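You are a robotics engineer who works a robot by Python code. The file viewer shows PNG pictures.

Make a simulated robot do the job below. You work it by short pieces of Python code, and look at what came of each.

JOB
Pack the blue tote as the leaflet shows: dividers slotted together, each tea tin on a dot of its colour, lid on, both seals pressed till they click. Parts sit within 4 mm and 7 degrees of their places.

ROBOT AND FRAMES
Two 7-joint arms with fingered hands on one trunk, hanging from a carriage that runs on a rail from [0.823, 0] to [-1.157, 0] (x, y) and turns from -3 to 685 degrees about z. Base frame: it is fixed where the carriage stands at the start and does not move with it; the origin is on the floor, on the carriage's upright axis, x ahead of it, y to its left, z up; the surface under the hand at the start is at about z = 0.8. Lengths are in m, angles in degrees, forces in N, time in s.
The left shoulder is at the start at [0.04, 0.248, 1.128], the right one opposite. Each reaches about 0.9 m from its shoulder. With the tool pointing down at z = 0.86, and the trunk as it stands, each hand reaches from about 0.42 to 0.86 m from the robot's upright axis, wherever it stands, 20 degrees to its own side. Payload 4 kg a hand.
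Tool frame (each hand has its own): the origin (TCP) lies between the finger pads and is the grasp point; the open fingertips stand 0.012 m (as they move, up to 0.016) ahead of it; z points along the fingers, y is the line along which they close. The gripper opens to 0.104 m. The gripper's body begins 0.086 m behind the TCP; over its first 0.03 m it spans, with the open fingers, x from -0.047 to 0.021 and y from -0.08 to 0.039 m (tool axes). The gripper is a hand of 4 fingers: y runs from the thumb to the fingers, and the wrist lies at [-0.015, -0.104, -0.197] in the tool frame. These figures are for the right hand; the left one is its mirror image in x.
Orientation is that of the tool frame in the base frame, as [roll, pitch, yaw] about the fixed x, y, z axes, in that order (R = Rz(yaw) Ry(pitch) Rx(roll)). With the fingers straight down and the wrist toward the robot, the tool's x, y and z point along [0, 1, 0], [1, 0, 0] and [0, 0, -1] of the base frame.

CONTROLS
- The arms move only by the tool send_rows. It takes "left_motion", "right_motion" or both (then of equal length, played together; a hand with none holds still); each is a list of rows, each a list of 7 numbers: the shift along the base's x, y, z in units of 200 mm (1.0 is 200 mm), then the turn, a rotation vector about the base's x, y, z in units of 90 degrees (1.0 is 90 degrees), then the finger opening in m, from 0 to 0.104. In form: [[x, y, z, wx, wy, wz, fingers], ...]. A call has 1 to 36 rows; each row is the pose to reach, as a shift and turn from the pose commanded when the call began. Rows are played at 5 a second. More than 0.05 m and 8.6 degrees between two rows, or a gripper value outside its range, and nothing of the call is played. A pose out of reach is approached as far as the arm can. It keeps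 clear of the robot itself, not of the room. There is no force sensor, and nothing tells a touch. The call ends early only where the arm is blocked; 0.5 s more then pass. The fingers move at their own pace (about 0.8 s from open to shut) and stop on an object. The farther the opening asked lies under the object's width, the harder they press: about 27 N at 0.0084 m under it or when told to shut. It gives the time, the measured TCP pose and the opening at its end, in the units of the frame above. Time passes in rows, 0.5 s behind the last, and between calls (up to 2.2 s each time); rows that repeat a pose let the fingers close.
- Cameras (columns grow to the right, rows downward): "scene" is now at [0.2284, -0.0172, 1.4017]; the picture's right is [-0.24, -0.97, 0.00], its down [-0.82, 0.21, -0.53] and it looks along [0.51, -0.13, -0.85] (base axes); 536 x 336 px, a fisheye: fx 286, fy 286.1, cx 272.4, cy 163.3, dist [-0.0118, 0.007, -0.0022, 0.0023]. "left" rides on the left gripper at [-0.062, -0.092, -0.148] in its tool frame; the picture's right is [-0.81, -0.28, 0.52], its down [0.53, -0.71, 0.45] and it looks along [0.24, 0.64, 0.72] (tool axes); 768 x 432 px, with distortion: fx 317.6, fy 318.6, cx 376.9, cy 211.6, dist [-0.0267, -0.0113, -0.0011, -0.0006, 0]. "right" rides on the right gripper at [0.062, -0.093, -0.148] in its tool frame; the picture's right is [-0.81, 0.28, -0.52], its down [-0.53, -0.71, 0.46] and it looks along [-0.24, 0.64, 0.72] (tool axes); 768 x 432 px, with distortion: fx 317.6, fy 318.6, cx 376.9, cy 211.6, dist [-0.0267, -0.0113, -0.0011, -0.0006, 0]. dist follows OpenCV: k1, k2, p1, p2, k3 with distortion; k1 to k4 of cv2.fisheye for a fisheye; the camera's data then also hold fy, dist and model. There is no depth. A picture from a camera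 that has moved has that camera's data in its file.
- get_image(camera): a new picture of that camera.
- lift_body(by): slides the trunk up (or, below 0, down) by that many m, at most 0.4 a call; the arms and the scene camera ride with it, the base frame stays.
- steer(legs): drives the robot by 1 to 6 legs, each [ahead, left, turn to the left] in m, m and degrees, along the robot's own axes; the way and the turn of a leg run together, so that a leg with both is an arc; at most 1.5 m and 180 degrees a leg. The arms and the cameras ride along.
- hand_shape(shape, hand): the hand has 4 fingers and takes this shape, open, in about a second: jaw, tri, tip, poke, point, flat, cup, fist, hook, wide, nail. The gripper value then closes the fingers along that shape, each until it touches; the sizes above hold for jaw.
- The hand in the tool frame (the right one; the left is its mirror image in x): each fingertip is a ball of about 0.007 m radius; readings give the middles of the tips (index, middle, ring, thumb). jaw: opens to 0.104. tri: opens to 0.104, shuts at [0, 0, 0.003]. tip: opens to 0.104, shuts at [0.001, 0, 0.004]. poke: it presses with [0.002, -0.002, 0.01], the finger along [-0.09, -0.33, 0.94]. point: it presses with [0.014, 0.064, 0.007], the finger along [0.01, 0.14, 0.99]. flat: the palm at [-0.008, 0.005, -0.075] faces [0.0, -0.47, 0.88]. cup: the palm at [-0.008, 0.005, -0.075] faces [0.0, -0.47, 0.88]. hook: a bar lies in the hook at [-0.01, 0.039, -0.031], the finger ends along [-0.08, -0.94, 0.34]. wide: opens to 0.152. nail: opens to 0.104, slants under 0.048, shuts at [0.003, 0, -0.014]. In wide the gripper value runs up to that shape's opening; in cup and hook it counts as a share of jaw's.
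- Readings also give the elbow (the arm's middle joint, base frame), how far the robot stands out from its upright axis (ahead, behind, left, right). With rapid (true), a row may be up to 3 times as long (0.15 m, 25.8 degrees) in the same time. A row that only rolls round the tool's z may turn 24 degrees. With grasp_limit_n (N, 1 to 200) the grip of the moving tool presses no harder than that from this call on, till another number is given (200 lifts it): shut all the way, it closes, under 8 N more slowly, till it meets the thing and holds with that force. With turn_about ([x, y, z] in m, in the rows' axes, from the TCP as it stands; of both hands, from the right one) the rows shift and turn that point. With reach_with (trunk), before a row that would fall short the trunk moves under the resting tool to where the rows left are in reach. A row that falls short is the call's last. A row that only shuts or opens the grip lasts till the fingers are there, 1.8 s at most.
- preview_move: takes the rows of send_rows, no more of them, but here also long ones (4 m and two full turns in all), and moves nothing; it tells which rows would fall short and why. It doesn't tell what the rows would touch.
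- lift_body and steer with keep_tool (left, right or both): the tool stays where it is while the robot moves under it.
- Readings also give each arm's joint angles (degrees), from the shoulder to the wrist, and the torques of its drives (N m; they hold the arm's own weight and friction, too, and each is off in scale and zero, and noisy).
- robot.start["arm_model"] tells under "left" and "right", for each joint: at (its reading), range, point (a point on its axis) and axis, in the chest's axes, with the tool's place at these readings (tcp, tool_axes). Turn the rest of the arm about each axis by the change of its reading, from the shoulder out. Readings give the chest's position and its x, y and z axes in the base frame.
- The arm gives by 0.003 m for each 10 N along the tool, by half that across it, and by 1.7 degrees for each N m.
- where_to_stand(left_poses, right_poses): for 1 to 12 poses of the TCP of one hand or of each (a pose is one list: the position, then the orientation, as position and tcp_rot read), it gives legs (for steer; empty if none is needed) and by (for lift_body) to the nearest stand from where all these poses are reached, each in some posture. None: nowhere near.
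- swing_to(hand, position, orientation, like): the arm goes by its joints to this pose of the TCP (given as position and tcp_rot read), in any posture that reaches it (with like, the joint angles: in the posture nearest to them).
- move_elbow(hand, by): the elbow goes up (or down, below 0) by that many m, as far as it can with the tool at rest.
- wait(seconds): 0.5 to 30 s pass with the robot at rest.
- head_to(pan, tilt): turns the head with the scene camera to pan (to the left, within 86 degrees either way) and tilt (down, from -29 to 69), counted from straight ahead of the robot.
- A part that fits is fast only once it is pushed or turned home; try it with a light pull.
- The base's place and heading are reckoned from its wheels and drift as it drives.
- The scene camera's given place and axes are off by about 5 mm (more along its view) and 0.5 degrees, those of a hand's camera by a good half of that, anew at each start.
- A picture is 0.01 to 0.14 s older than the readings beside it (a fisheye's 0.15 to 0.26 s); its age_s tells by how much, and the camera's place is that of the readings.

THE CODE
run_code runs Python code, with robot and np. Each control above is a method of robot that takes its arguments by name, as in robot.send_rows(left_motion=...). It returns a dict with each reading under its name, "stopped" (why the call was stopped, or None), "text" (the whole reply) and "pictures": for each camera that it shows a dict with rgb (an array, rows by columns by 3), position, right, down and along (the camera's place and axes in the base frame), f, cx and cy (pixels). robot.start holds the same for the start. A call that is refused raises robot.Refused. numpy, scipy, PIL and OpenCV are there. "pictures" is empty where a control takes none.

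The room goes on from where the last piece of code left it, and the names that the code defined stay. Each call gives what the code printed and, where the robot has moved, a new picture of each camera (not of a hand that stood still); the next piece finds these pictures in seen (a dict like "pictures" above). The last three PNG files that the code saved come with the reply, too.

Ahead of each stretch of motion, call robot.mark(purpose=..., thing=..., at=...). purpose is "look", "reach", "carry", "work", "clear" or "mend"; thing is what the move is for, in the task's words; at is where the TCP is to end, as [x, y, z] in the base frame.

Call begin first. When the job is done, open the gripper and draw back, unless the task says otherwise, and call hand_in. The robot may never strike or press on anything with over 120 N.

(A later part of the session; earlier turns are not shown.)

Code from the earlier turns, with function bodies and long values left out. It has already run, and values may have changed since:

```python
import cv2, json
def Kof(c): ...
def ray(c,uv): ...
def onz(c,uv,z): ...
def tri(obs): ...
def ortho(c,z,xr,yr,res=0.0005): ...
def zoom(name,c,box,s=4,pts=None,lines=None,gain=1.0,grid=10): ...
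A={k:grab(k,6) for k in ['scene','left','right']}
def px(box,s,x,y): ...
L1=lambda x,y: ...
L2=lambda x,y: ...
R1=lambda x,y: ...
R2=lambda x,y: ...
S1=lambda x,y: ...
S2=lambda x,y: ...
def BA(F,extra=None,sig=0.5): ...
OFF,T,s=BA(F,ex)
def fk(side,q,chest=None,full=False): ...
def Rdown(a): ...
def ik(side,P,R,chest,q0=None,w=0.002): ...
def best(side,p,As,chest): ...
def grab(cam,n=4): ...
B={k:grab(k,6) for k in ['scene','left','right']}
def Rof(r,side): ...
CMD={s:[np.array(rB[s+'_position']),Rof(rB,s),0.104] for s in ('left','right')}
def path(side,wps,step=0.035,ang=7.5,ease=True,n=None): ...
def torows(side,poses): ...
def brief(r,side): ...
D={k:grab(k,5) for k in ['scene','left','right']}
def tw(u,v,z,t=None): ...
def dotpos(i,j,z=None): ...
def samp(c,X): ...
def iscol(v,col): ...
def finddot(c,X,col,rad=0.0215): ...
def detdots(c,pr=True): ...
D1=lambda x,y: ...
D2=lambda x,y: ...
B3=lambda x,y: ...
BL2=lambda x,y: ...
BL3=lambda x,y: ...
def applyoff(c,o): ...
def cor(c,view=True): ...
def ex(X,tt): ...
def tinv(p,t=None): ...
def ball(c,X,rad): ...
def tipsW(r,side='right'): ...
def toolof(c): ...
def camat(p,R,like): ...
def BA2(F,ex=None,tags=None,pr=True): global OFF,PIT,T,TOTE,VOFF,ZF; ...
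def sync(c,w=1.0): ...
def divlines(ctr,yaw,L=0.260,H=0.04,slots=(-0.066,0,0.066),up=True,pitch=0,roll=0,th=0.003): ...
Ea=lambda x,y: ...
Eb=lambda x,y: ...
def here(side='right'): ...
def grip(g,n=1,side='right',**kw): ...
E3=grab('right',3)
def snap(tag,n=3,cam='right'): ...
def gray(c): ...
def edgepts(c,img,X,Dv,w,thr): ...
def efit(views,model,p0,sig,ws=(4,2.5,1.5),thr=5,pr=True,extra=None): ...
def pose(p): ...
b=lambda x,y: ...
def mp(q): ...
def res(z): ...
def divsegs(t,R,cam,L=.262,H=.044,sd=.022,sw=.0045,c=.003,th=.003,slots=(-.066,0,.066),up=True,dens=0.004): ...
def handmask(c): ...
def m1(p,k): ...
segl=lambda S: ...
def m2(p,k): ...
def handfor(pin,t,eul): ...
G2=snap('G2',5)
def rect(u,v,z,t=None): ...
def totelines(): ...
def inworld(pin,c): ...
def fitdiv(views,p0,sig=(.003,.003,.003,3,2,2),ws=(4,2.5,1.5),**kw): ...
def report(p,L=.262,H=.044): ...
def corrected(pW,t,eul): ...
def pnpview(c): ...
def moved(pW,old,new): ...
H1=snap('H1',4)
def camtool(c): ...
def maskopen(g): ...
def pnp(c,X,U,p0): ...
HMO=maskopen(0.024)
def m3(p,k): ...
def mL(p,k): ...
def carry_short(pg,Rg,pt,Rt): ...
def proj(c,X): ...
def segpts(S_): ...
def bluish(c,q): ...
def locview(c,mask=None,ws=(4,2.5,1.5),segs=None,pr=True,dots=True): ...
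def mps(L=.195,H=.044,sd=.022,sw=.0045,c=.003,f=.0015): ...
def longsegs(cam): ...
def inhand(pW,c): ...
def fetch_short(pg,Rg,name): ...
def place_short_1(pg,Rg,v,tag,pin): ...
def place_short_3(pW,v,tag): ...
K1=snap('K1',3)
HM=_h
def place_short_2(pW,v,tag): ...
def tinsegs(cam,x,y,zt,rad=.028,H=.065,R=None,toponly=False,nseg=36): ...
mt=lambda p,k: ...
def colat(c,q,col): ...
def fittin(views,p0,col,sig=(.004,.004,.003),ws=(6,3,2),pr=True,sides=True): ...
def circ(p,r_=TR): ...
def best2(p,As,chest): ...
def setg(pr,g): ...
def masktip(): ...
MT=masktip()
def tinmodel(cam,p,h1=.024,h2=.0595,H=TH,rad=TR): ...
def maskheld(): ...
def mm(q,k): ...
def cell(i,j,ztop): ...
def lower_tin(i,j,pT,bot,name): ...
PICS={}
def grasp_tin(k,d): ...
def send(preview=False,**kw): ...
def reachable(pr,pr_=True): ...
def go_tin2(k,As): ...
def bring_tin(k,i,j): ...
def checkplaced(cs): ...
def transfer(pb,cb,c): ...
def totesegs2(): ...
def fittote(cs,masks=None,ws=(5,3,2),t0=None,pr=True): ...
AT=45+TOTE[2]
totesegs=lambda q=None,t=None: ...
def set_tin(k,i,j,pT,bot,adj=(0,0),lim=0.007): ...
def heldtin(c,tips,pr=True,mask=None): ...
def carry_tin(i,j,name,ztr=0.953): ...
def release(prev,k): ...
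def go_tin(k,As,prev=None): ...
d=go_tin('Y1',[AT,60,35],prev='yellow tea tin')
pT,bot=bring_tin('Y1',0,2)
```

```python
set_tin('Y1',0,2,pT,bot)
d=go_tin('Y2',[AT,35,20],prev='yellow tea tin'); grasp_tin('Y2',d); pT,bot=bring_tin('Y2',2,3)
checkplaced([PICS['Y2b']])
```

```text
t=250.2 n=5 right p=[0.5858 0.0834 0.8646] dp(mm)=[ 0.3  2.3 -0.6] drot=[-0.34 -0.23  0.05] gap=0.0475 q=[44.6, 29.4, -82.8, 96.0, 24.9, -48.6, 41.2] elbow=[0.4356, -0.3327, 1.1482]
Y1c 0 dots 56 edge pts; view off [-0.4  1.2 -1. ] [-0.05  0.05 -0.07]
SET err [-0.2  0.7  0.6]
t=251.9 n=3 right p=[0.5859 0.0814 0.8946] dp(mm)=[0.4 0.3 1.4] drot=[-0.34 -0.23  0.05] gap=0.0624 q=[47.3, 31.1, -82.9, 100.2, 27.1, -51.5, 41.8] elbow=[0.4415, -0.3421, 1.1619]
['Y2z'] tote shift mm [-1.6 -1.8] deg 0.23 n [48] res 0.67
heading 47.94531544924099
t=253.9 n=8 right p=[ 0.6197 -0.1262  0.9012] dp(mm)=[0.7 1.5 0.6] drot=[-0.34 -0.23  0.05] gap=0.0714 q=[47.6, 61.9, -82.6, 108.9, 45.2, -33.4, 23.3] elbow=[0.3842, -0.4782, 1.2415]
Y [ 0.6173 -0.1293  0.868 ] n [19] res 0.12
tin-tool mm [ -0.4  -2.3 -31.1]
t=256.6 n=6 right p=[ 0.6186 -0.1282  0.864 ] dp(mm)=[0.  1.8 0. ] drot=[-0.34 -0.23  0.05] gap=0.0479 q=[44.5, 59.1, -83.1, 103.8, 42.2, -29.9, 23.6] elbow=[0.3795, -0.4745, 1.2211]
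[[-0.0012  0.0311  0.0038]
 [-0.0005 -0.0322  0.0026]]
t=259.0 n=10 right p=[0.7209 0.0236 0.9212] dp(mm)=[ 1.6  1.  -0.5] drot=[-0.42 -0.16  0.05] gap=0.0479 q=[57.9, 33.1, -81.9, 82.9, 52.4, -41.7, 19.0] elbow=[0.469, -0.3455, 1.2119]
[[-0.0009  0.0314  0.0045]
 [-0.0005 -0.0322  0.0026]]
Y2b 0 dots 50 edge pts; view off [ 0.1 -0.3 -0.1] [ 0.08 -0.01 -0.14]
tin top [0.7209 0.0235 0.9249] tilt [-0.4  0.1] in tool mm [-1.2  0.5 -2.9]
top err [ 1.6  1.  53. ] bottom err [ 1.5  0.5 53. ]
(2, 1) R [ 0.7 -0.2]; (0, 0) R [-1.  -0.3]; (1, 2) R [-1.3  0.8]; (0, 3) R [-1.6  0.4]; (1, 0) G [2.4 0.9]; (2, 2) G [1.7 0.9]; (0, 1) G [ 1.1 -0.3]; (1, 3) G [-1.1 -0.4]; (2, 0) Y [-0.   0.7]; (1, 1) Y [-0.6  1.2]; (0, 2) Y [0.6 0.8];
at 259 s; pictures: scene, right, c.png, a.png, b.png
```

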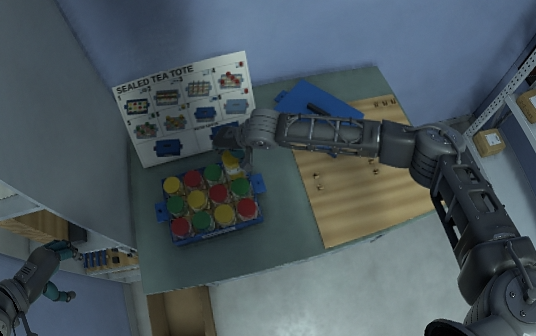

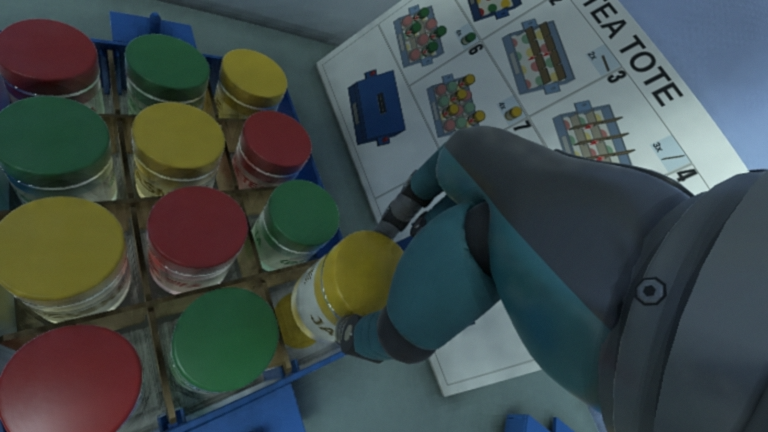

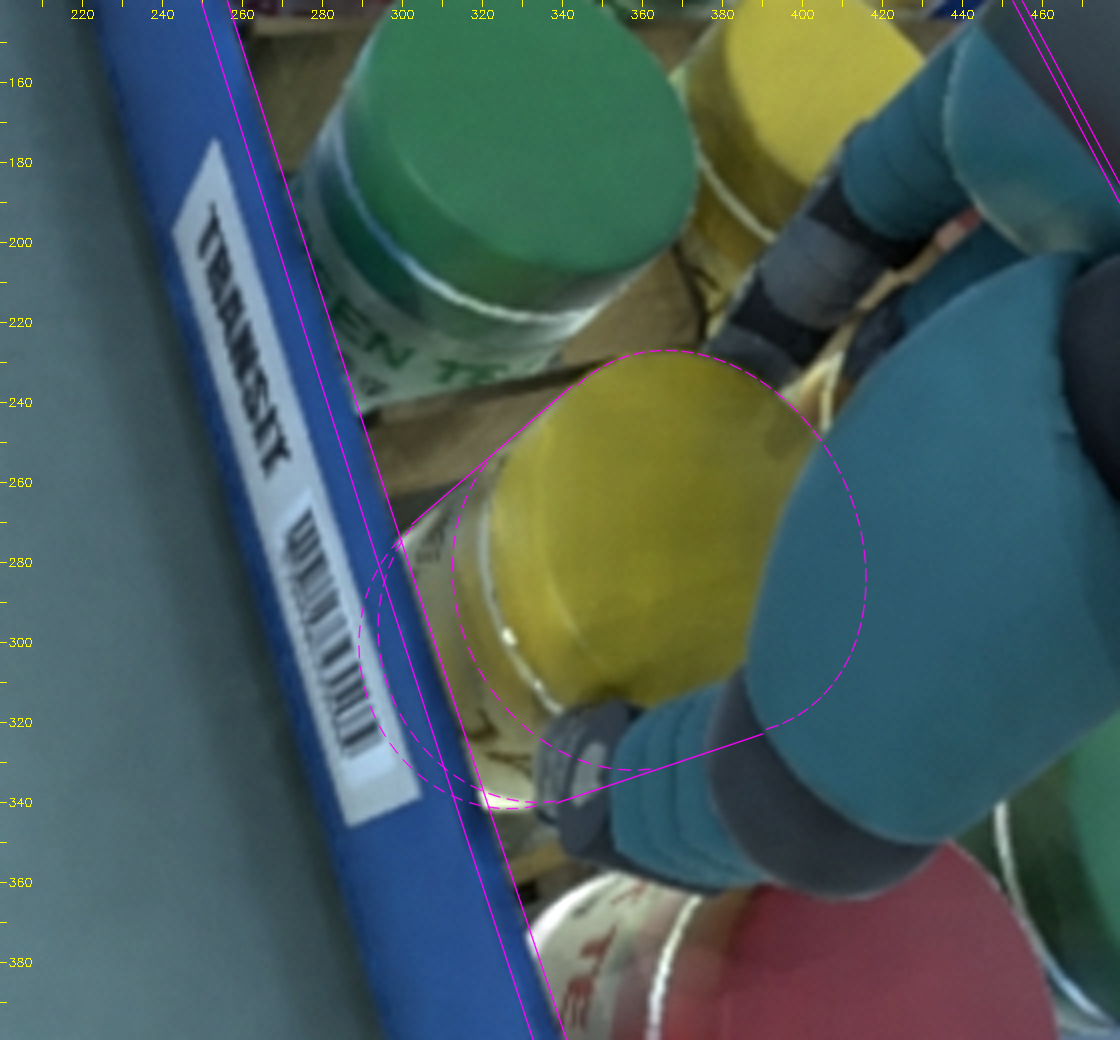

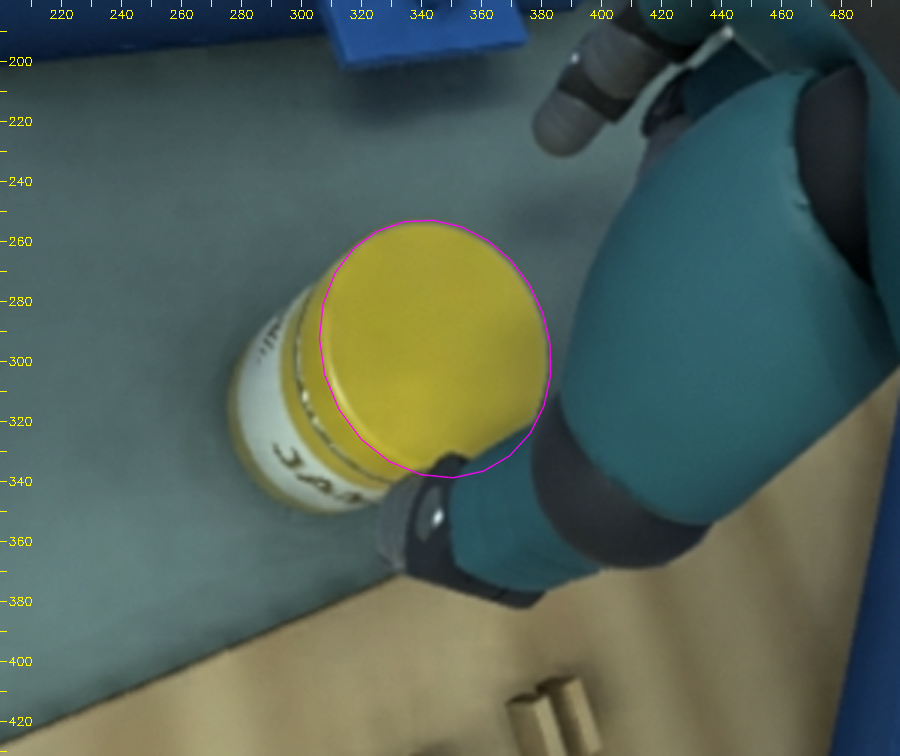

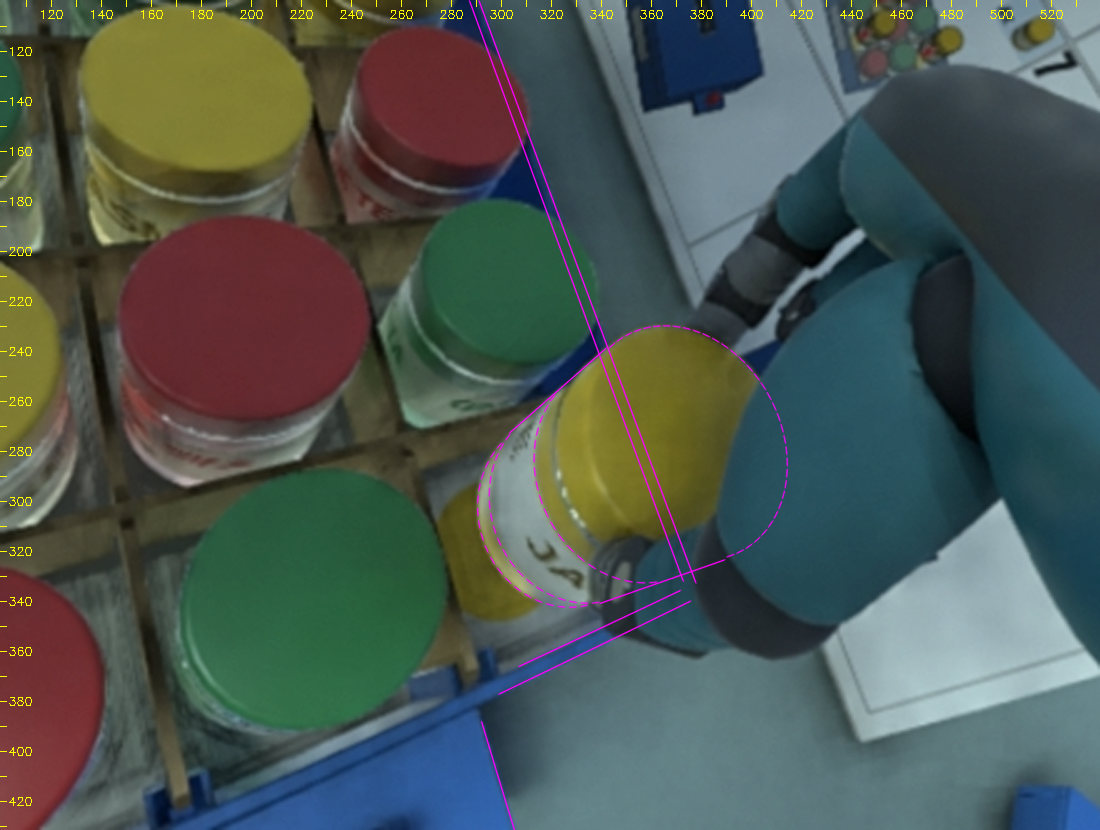

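```python
import inspect
set_tin('Y2',2,3,pT,bot)
```

```text
t=260.3 n=5 right p=[0.7177 0.0213 0.8692] dp(mm)=[-0.5 -0.7  0.1] drot=[-0.42 -0.16  0.05] gap=0.0479 q=[53.9, 30.1, -82.7, 76.1, 50.7, -36.3, 17.2] elbow=[0.4631, -0.3318, 1.1884]
Y2c 0 dots 16 edge pts; view off [ 0.8 -0.4  0.7] [ 0.03  0.   -0.07]
SET err [-0.  -1.5 -0.1]
at 260 s; pictures: scene, right, c.png
```

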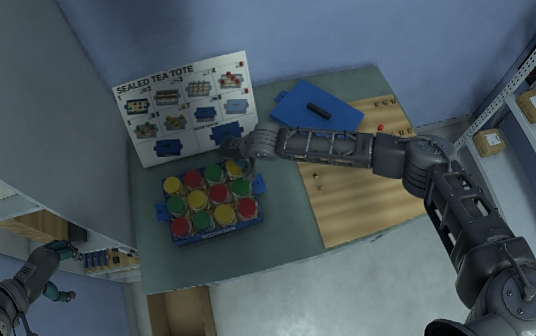

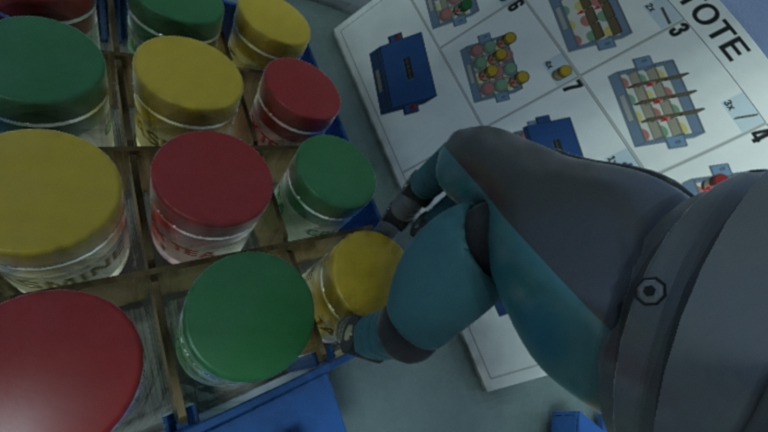

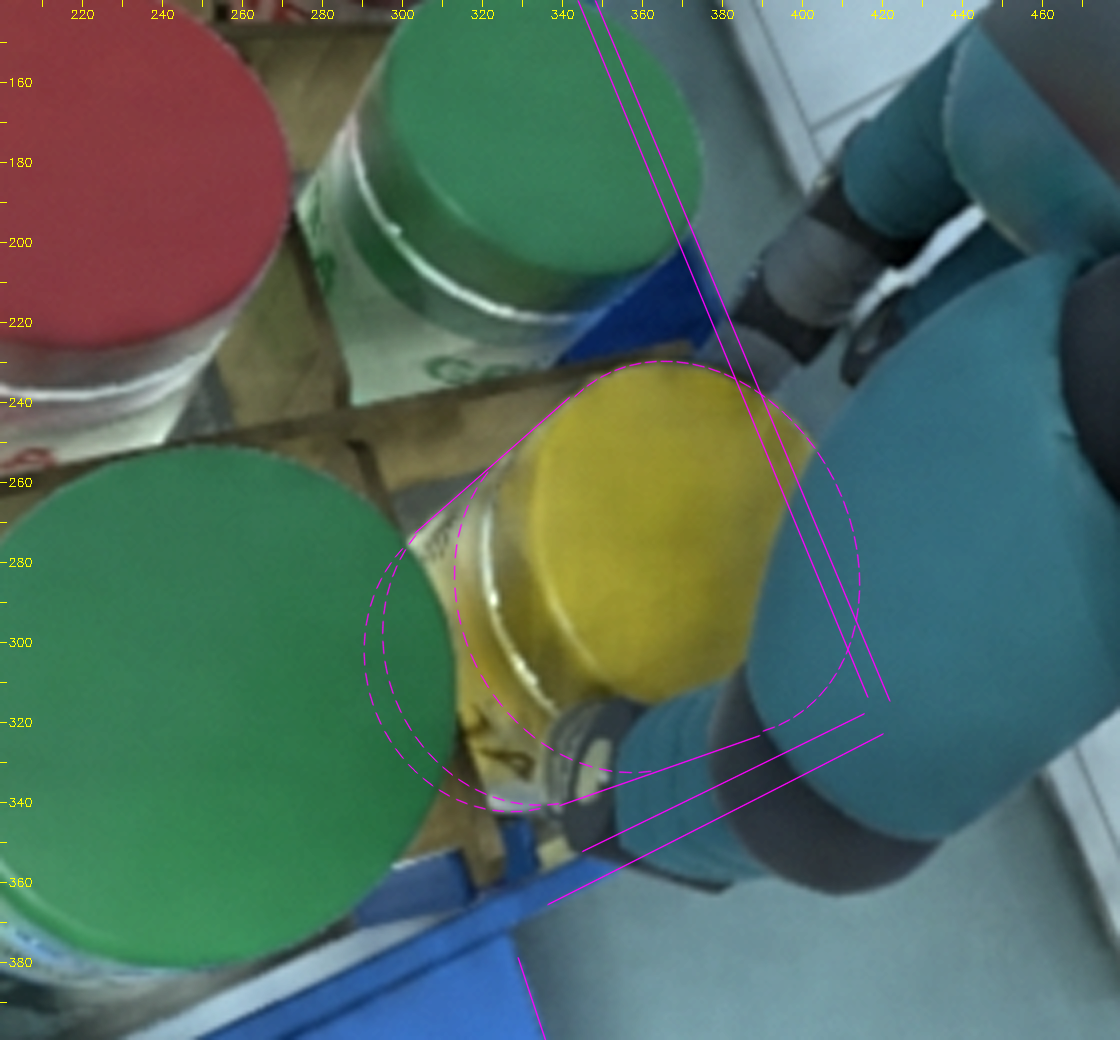

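```python
release('yellow tea tin','Lid')
c=PICS['Lidz']; checkplaced([c]); print(CMD['right'])
```

```text
t=262.0 n=3 right p=[0.7173 0.0222 0.8973] dp(mm)=[-0.9  0.2  0.2] drot=[-0.34 -0.23  0.05] gap=0.0645 q=[56.3, 32.2, -83.2, 80.6, 51.0, -38.9, 19.4] elbow=[0.4682, -0.3413, 1.1983]
['Lidz'] tote shift mm [0.7 0.5] deg -0.2 n [26] res 0.3
(2, 1) R [ 0.5 -0.7]; (0, 0) R [ 0.3 -2.2]; (1, 2) R [-1.2  0.6]; (0, 3) R [-1.6  0.4]; (1, 0) G [2.9 0.2]; (2, 2) G [1.5 0.4]; (0, 1) G [0.9 0.7]; (1, 3) G [-1.2 -0.4]; (2, 0) Y [0.2 0.5]; (1, 1) Y [-0.4  1.1]; (0, 2) Y [0.8 0.8]; (2, 3) Y [-0.2 -0.8]; 
[array([0.7182, 0.022 , 0.8971]), array([[-0.7425,  0.6698,  0.    ],
       [ 0.6698,  0.7425,  0.    ],
       [-0.    ,  0.    , -1.    ]]), 0.072]
at 262 s; pictures: scene, right
```

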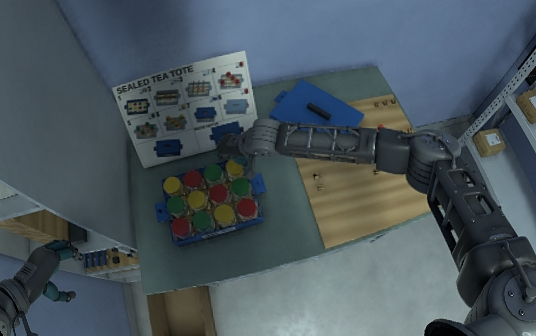

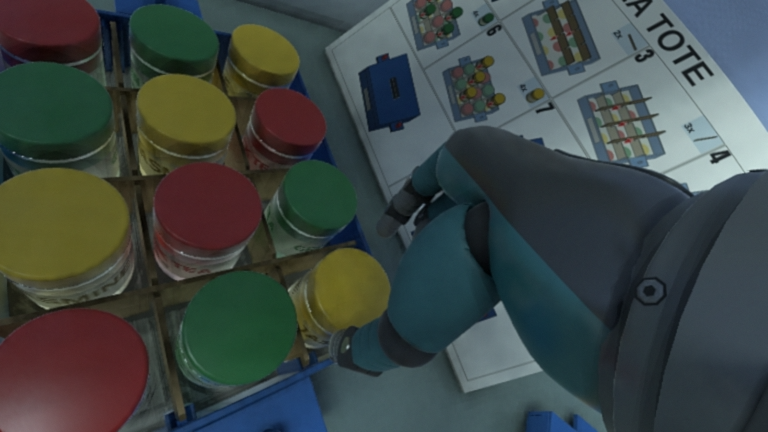

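```python
print(list(PICS.keys()))
print([k for k in T.keys()] if isinstance(T,dict) else T)
lidc=np.array([0.861,-0.296,0.834])
cands={'A_l':A['left'],'A_r':A['right'],'B_r':B['right'],'D_r':D['right'],'E3':E3,'H1':H1,'K1':K1,'G2':G2}
cands.update(PICS)
for k,c in cands.items():
    try:
        cc=cor(c); d=lidc-cc['position']; z=d@cc['along']; uv=proj(cc,lidc[None])[0]
        if z>0.05 and 30<uv[0]<740 and 20<uv[1]<410: print(k,c['name'],np.round(cc['position'],3),round(np.linalg.norm(d),3),np.round(uv))
    except Exception as e: pass
```

```text
['R2z', 'R2a', 'R2b', 'R2c', 'R3z', 'R3a', 'R3b', 'R3c', 'R4z', 'R4a', 'R4b', 'R4c', 'G1z', 'G1a', 'G1b', 'G1c', 'G2z', 'G2a', 'G2b', 'G2c', 'G4z', 'G4a', 'G4b', 'G4c', 'G3z', 'G3a', 'G3b', 'G3c', 'Y4z', 'Y4a', 'Y4b', 'Y4c', 'Y3z', 'Y3a', 'Y3b', 'Y3c', 'Y1z', 'Y1a', 'Y1b', 'Y1c', 'Y2z', 'Y2a', 'Y2b', 'Y2c', 'Lidz']
['tote NR top', 'tote FR top', 'tab near', 'tab far', 'pin tip', 'tote NR bot', 'red dot r2c3', 'green dot r3c3', 'ytin', 'lid NL top', 'lid NR top', 'lid NR bot', 'lid FL top', 'lid FR top', 'lid hole', 'hdl L top', 'hdl R top', 'far slot1', 'far slot2', 'far slot3', 'near slot1', 'near slot2', 'near slot3', 'near L top', 'near L bot', 'far L top', 'near R top', 'far R top', 'foot n1a', 'foot n1b', 'foot f1a', 'foot f1b', 'foot n2']
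A_l left [ 0.447 -0.078  1.182] 0.583 [537.  41.]
A_r right [ 0.337 -0.355  1.26 ] 0.678 [316. 104.]
B_r right [ 0.512 -0.291  1.26 ] 0.551 [335. 201.]
D_r right [ 0.552 -0.276  1.076] 0.393 [358. 128.]
E3 right [ 0.56  -0.275  1.069] 0.382 [357. 126.]
H1 right [ 0.507 -0.291  1.025] 0.402 [407. 119.]
G2 right [0.567 0.137 1.024] 0.557 [639. 397.]
R2a right [ 0.36  -0.3    1.051] 0.546 [561. 242.]
R3a right [ 0.358 -0.47   1.052] 0.575 [508. 147.]
R4a right [ 0.434 -0.542  1.049] 0.538 [462. 106.]
G1a right [ 0.437 -0.267  1.052] 0.477 [472. 148.]
G2a right [ 0.353 -0.33   1.049] 0.553 [464.  99.]
Y3a right [ 0.443 -0.327  1.053] 0.472 [404.  83.]
Y1a right [ 0.365 -0.079  1.046] 0.582 [646. 403.]
Y2a right [ 0.514 -0.151  1.044] 0.431 [578. 399.]
at 262 s; pictures: none, as the robot has not moved
```

```python
for k in T:
    if k.startswith('lid') or k.startswith('hdl') or k.startswith('pin'): print(k,T[k])
zoom('a.png',cor(E3),(200,40,520,260),4,gain=1.6)
zoom('b.png',cor(PICS['G1a']),(340,60,620,260),4,gain=1.6)
zoom('c.png',cor(PICS['R4a']),(350,30,600,220),5,gain=1.6)
```

```text
pin tip [ 0.6447 -0.0373  0.8689]
lid NL top [ 0.9039 -0.1344  0.8328]
lid NR top [ 0.6913 -0.3008  0.8328]
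lid NR bot [ 0.6915 -0.3013  0.8084]
lid FL top [ 1.0311 -0.2951  0.8328]
lid FR top [ 0.8193 -0.4619  0.8329]
lid hole [ 0.7403 -0.3933  0.8112]
hdl L top [ 0.8949 -0.271   0.855 ]
hdl R top [ 0.8239 -0.3233  0.8562]
at 262 s; pictures: a.png, b.png, c.png
```

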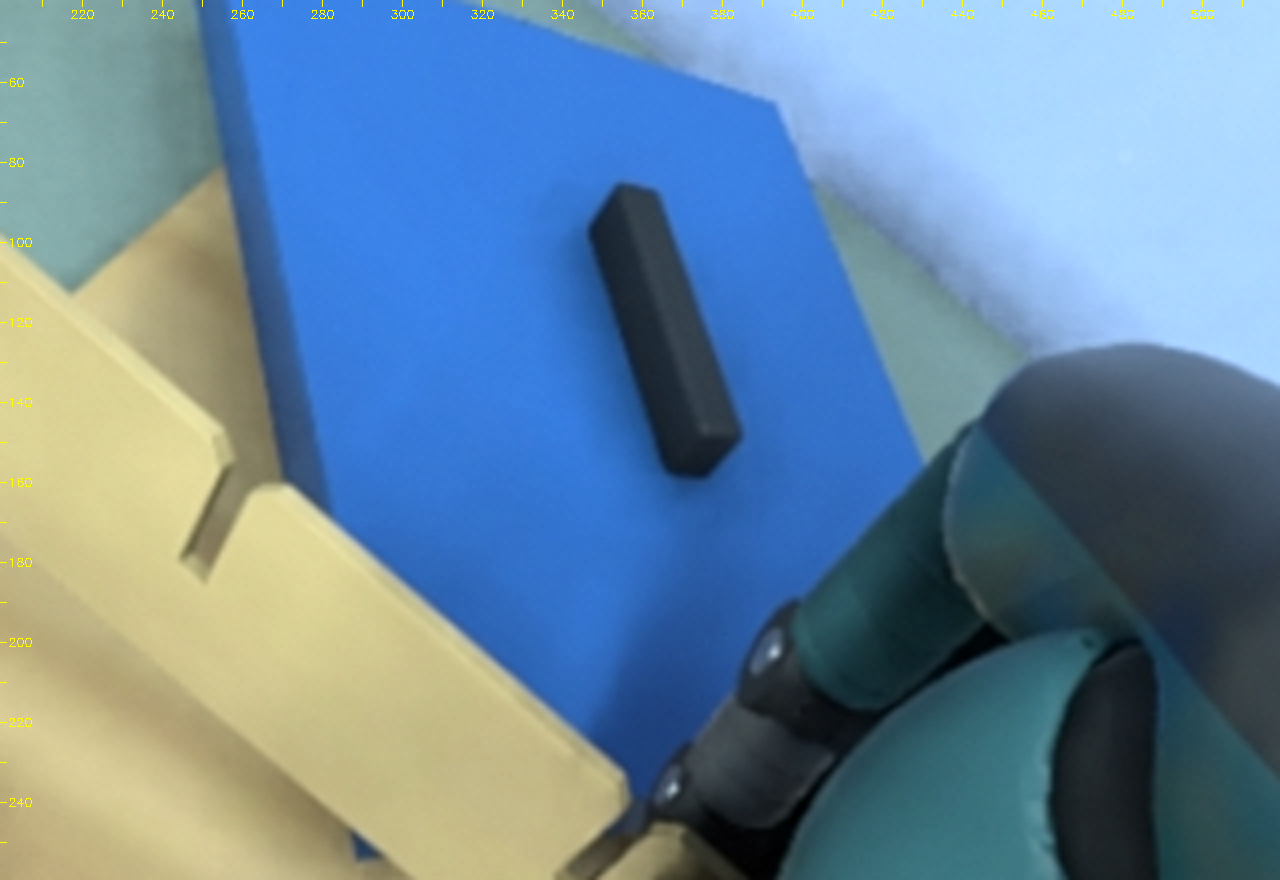

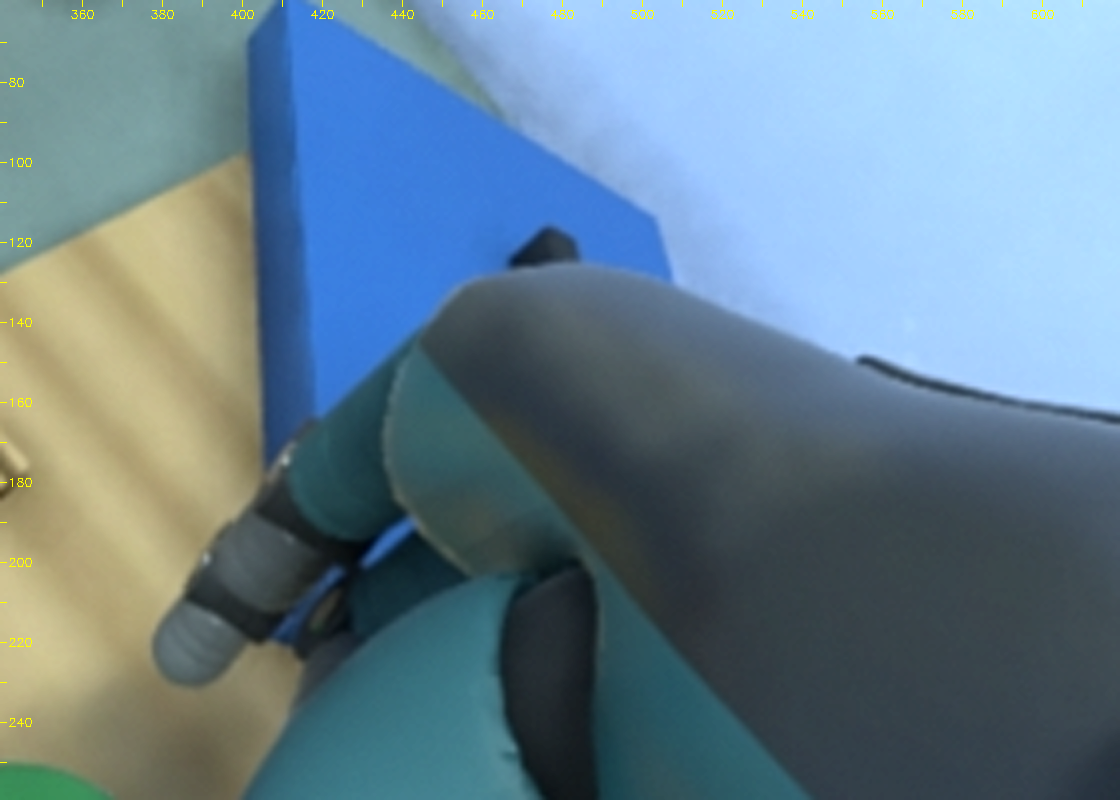

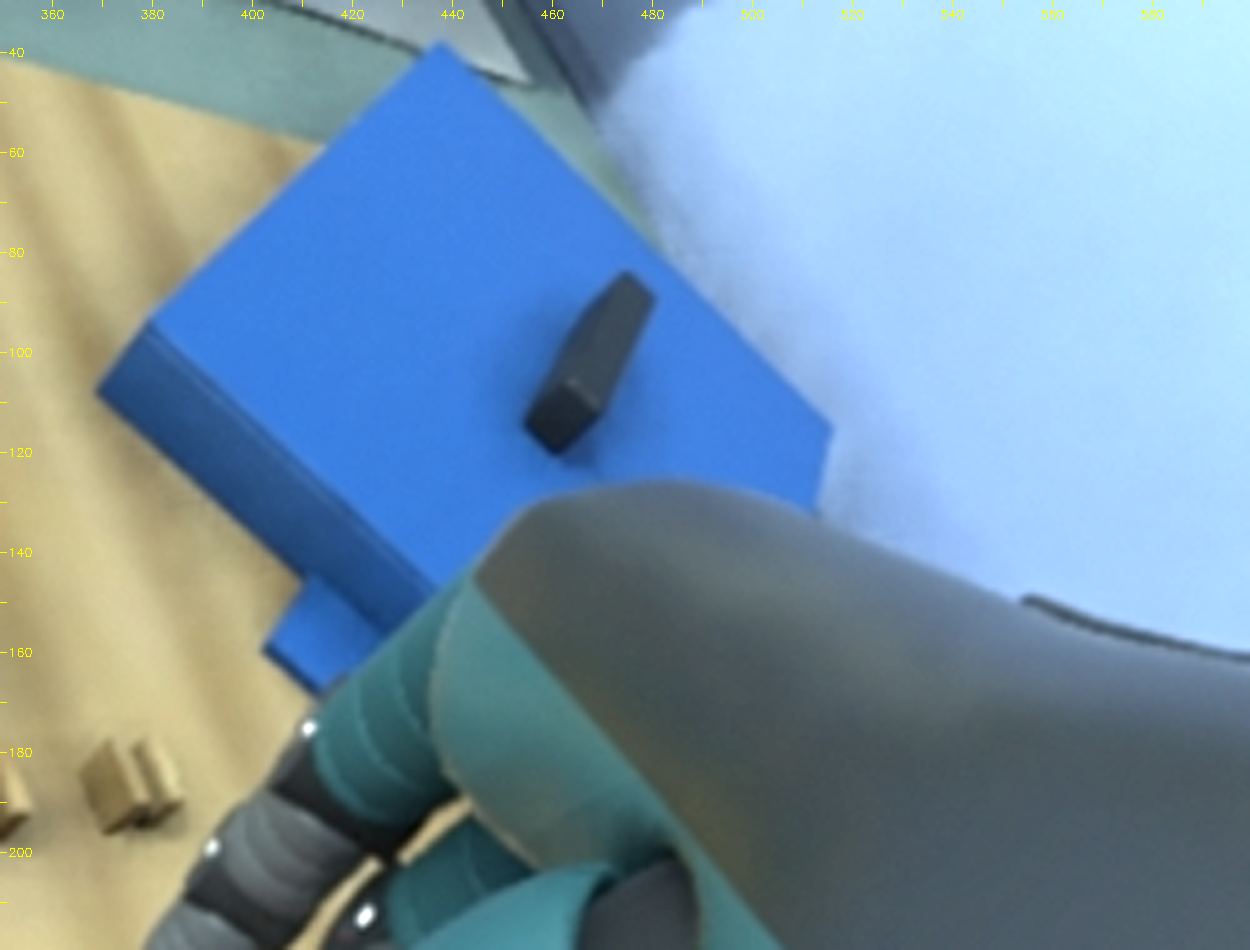

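```python
zoom('a.png',cor(D['right']),(180,0,520,300),3,gain=1.5)
zoom('b.png',cor(H1),(240,0,560,280),4,gain=1.5)
zoom('c.png',cor(B['right']),(230,80,450,330),4,gain=1.5)
```

```text
at 262 s; pictures: a.png, b.png, c.png
```

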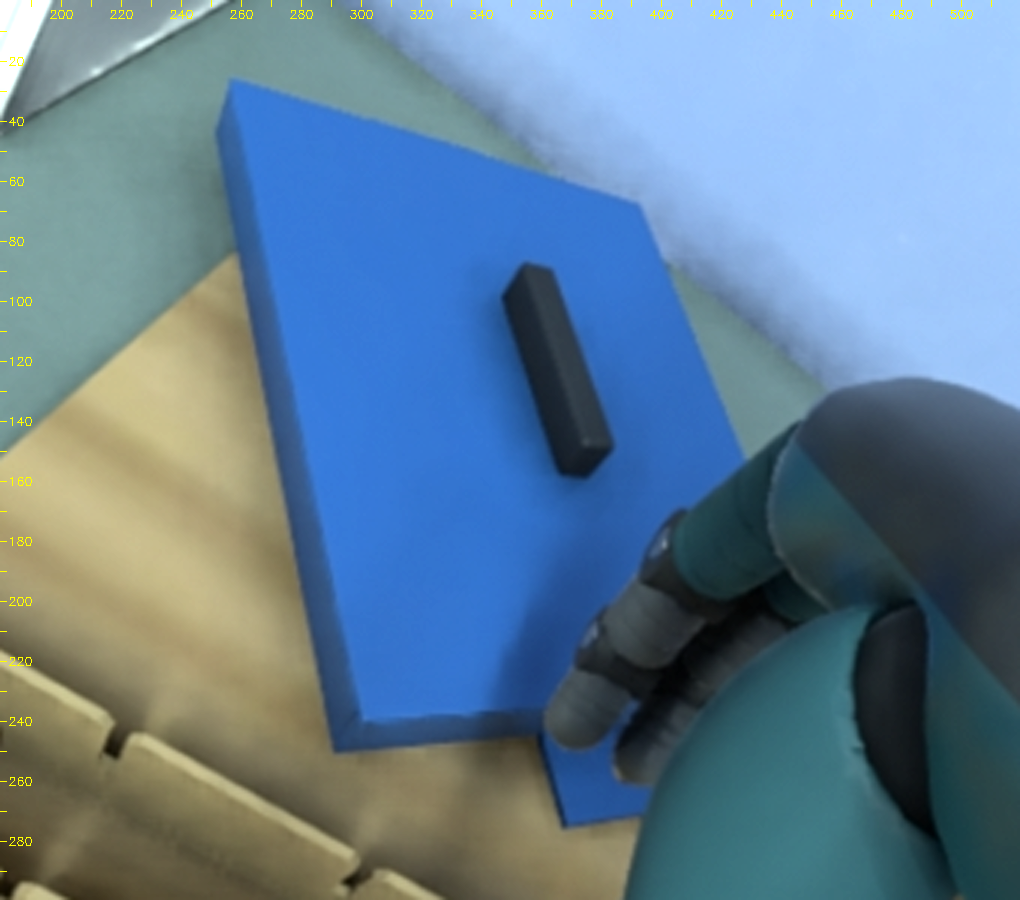

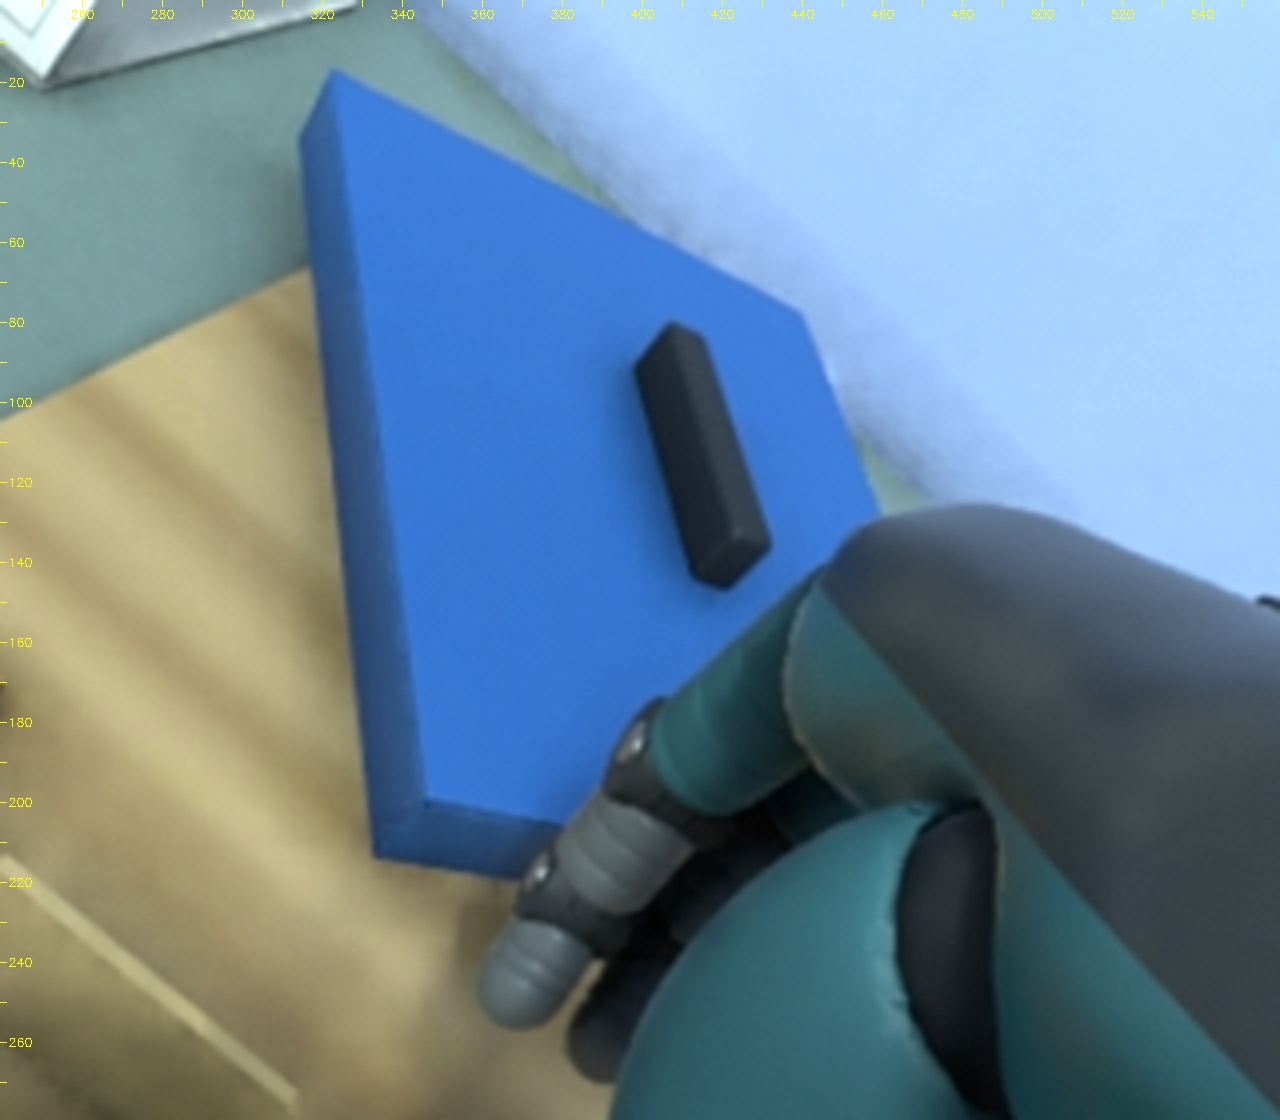

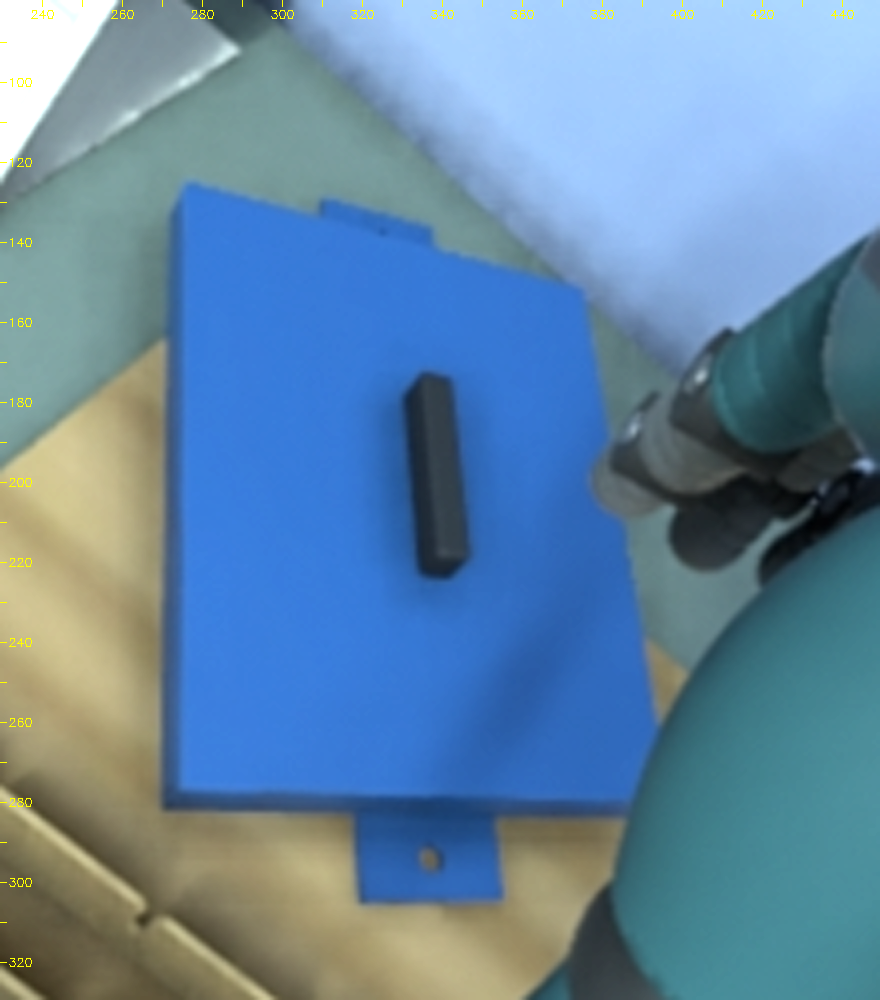

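```python
def boxedges(cam,t,R,lo,hi,n=14,bottom=True,inset=0.06):
    lo=np.array(lo,float);hi=np.array(hi,float); cl=R.T@(cam-t); out=[]
    vis={(a,0):cl[a]<lo[a] for a in range(3)}; vis.update({(a,1):cl[a]>hi[a] for a in range(3)})
    for a in range(3):
        b,c_=[x for x in range(3) if x!=a]
        for sb in (0,1):
            for sc in (0,1):
                if not (vis[(b,sb)] or vis[(c_,sc)]): continue
                if not bottom and c_==2 and sc==0: continue
                P=np.zeros(3);P[b]=(lo,hi)[sb][b];P[c_]=(lo,hi)[sc][c_];Q=P.copy();L=hi[a]-lo[a]
                P[a]=lo[a]+inset*L;Q[a]=hi[a]-inset*L
                out.append((t+R@P,t+R@Q,max(2,int(n*min(1,L/0.12)+1))))
    return out
LD=dict(hu=0.103,hv=0.136,H=0.0245,hl=0.045,hw=0.007,hh=0.022,tu=0.03,tv=0.170,tt=0.003)
def lidmodel(cam,p,d=None,p0=None,tabs=True,handle=True):
    d=LD if d is None else d; t,R=pose(p)
    # visibility from a fixed pose so the list keeps its length
    t0,R0=pose(p if p0 is None else p0); camf=t+R@(R0.T@(cam-t0))
    D0=LD
    S=boxedges(camf,t,R,[-d['hu'],-d['hv'],0],[d['hu'],d['hv'],d['H']],n=24)
    if handle: S+=boxedges(camf,t,R,[-d['hw'],-d['hl'],d['H']],[d['hw'],d['hl'],d['H']+d['hh']],n=16)
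    if tabs:
        cl=R0.T@(cam-t0)
        for s in (-1,1):
            if s*cl[1]>0.10:
                f=lambda u,v:t+R@np.array([u,s*v,d['tt']])
                S+=[(f(-d['tu']*.9,d['tv']),f(d['tu']*.9,d['tv']),8),(f(-d['tu'],d['hv']+.004),f(-d['tu'],d['tv']-.003),4),(f(d['tu'],d['hv']+.004),f(d['tu'],d['tv']-.003),4)]
    return S
def bluemask(c,r=3):
    im=np.asarray(c['rgb']).astype(float); b=(im[...,2]>1.35*im[...,1])&(im[...,2]>2.0*im[...,0])&(im[...,2]>35)
    b=cv2.morphologyEx(b.astype(np.uint8),cv2.MORPH_OPEN,np.ones((3,3),np.uint8))
    return cv2.dilate(b,np.ones((2*r+1,2*r+1),np.uint8))>0
LV=[]
for k in ('B_r','D_r','H1','R4a','E3','R3a','A_r','G1a','Y3a','G2a'):
    c=dict(cands[k]); m=~bluemask(c,4)
    m|={'B_r':None,'A_r':None,'D_r':HMO,'H1':HMO,'E3':HM}.get(k,MT) if k not in('B_r','A_r') else False
    c['mask']=m; LV.append((cor(c),c))
pL0=np.array([0.8613,-0.298,0.8084,0,0,-52.0])
keys=['hu','hv','H','hl','hw','hh','tu','tv']
nv=len(LV)
def mod(p,k):
    d=dict(LD); d.update(zip(keys,p[6:14])); q=p[:6].copy(); q[:3]+=p[14+3*k:17+3*k]
    return lidmodel(LV[k][0]['position'],q,d,pL0)
pf=efit(LV,mod,np.r_[pL0,[LD[k] for k in keys],np.zeros(3*nv)],np.r_[[.004]*3,1,1,2,[.002]*8,[.001]*(3*nv)],ws=(5,3,2,1.5))
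d=dict(LD); d.update(zip(keys,pf[6:14])); print(d)
for nm,k,box in (('a.png',1,(180,0,520,300)),('b.png',3,(350,30,600,220)),('c.png',0,(230,80,450,330))):
    zoom(nm,LV[k][0],box,4,lines=segl(mod(pf,k)),gain=1.5)
```

```text
Traceback (most recent call last):
  File "code91", line 44, in <module>
    pf=efit(LV,mod,np.r_[pL0,[LD[k] for k in keys],np.zeros(3*nv)],np.r_[[.004]*3,1,1,2,[.002]*8,[.001]*(3*nv)],ws=(5,3,2,1.5))
  File "code23", line 38, in efit
    s=least_squares(res,(p-p0)/sig,loss='soft_l1' if w>2 else 'cauchy'); p=p0+s.x*sig
  File "code23", line 35, in res
    r=[(((proj(c,pts(pp,k)[0])-M[k][0])*M[k][1]).sum(1))[M[k][2]]/0.5 for k,(c,raw) in enumerate(views)]
          ~~~~~~~~~~~~~~~~~~~~^~~~~~~~
ValueError: operands could not be broadcast together with shapes (204,2) (205,2)
at 262 s; pictures: none, as the robot has not moved
```

```python
def boxedges(cam,t,R,lo,hi,n=(14,14,3),inset=0.06,lo0=None,hi0=None):
    lo=np.array(lo,float);hi=np.array(hi,float); cl=R.T@(cam-t); out=[]
    lo0=lo if lo0 is None else lo0; hi0=hi if hi0 is None else hi0
    vis={(a,0):cl[a]<lo0[a] for a in range(3)}; vis.update({(a,1):cl[a]>hi0[a] for a in range(3)})
    for a in range(3):
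        b,c_=[x for x in range(3) if x!=a]
        for sb in (0,1):
            for sc in (0,1):
                if not (vis[(b,sb)] or vis[(c_,sc)]): continue
                P=np.zeros(3);P[b]=(lo,hi)[sb][b];P[c_]=(lo,hi)[sc][c_];Q=P.copy();L=hi[a]-lo[a]; ins=max(inset,0.15 if n[a]<5 else 0)
                P[a]=lo[a]+ins*L;Q[a]=hi[a]-ins*L
                out.append((t+R@P,t+R@Q,n[a]))
    return out
def lidmodel(cam,p,d=None,p0=None,tabs=True,handle=True):
    d=LD if d is None else d; t,R=pose(p)
    t0,R0=pose(p if p0 is None else p0); camf=t+R@(R0.T@(cam-t0))
    bx=lambda d:([-d['hu'],-d['hv'],0],[d['hu'],d['hv'],d['H']])
    hx=lambda d:([-d['hw'],-d['hl'],d['H']],[d['hw'],d['hl'],d['H']+d['hh']])
    S=boxedges(camf,t,R,*bx(d),n=(24,30,4),lo0=bx(LD)[0],hi0=bx(LD)[1])
    if handle: S+=boxedges(camf,t,R,*hx(d),n=(3,14,4),lo0=hx(LD)[0],hi0=hx(LD)[1])
    if tabs:
        cl=R0.T@(cam-t0)
        for s in (-1,1):
            if s*cl[1]>0.10:
                f=lambda u,v:t+R@np.array([u,s*v,d['tt']])
                S+=[(f(-d['tu']*.9,d['tv']),f(d['tu']*.9,d['tv']),8),(f(-d['tu'],d['hv']+.004),f(-d['tu'],d['tv']-.003),4),(f(d['tu'],d['hv']+.004),f(d['tu'],d['tv']-.003),4)]
    return S
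pf=efit(LV,mod,np.r_[pL0,[LD[k] for k in keys],np.zeros(3*nv)],np.r_[[.004]*3,1,1,2,[.002]*8,[.001]*(3*nv)],ws=(5,3,2,1.5))
d=dict(LD); d.update(zip(keys,pf[6:14])); print(d)
for nm,k,box in (('a.png',1,(180,0,520,300)),('b.png',3,(350,30,600,220)),('c.png',0,(230,80,450,330))):
    zoom(nm,LV[k][0],box,4,lines=segl(mod(pf,k)),gain=1.5)
```

```text
fit n [233, 170, 152, 136, 136, 76, 248, 81, 169, 160] of [253, 253, 253, 219, 253, 253, 253, 253, 253, 253] med res px 0.17 
 p [  0.8607  -0.2983   0.8087  -0.055   -0.0448 -51.989    0.1028   0.1359   0.0257   0.0439   0.0069   0.0213   0.0307   0.171   -0.0001   0.0005   0.0002
  -0.0001  -0.0003   0.0005   0.0011   0.0013   0.0003  -0.0004   0.0003  -0.0003   0.0002  -0.0013  -0.0002  -0.0002   0.0002  -0.0006  -0.0007   0.0001
  -0.0002   0.0001  -0.       0.0013   0.0001  -0.0002  -0.0006   0.0002  -0.001    0.0002] 
 sd [0.0011 0.0005 0.0009 0.0615 0.0485 0.0389 0.0003 0.0004 0.0001 0.0002 0.0001 0.0001 0.0003 0.0005 0.0005 0.0005 0.0006 0.0005 0.0005 0.0004 0.0005 0.0005
 0.0005 0.0006 0.0007 0.0005 0.0005 0.0005 0.0005 0.0009 0.0007 0.0006 0.0007 0.0004 0.0006 0.0008 0.0005 0.0006 0.0005 0.0004 0.0005 0.0007 0.0005 0.0005]
{'hu': np.float64(0.1028078918451397), 'hv': np.float64(0.13587499395316266), 'H': np.float64(0.025727690932711992), 'hl': np.float64(0.043875972438066464), 'hw': np.float64(0.006897435174024401), 'hh': np.float64(0.021255422635518318), 'tu': np.float64(0.030680975209800287), 'tv': np.float64(0.17102515765224555), 'tt': 0.003}
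at 262 s; pictures: a.png, b.png, c.png
```

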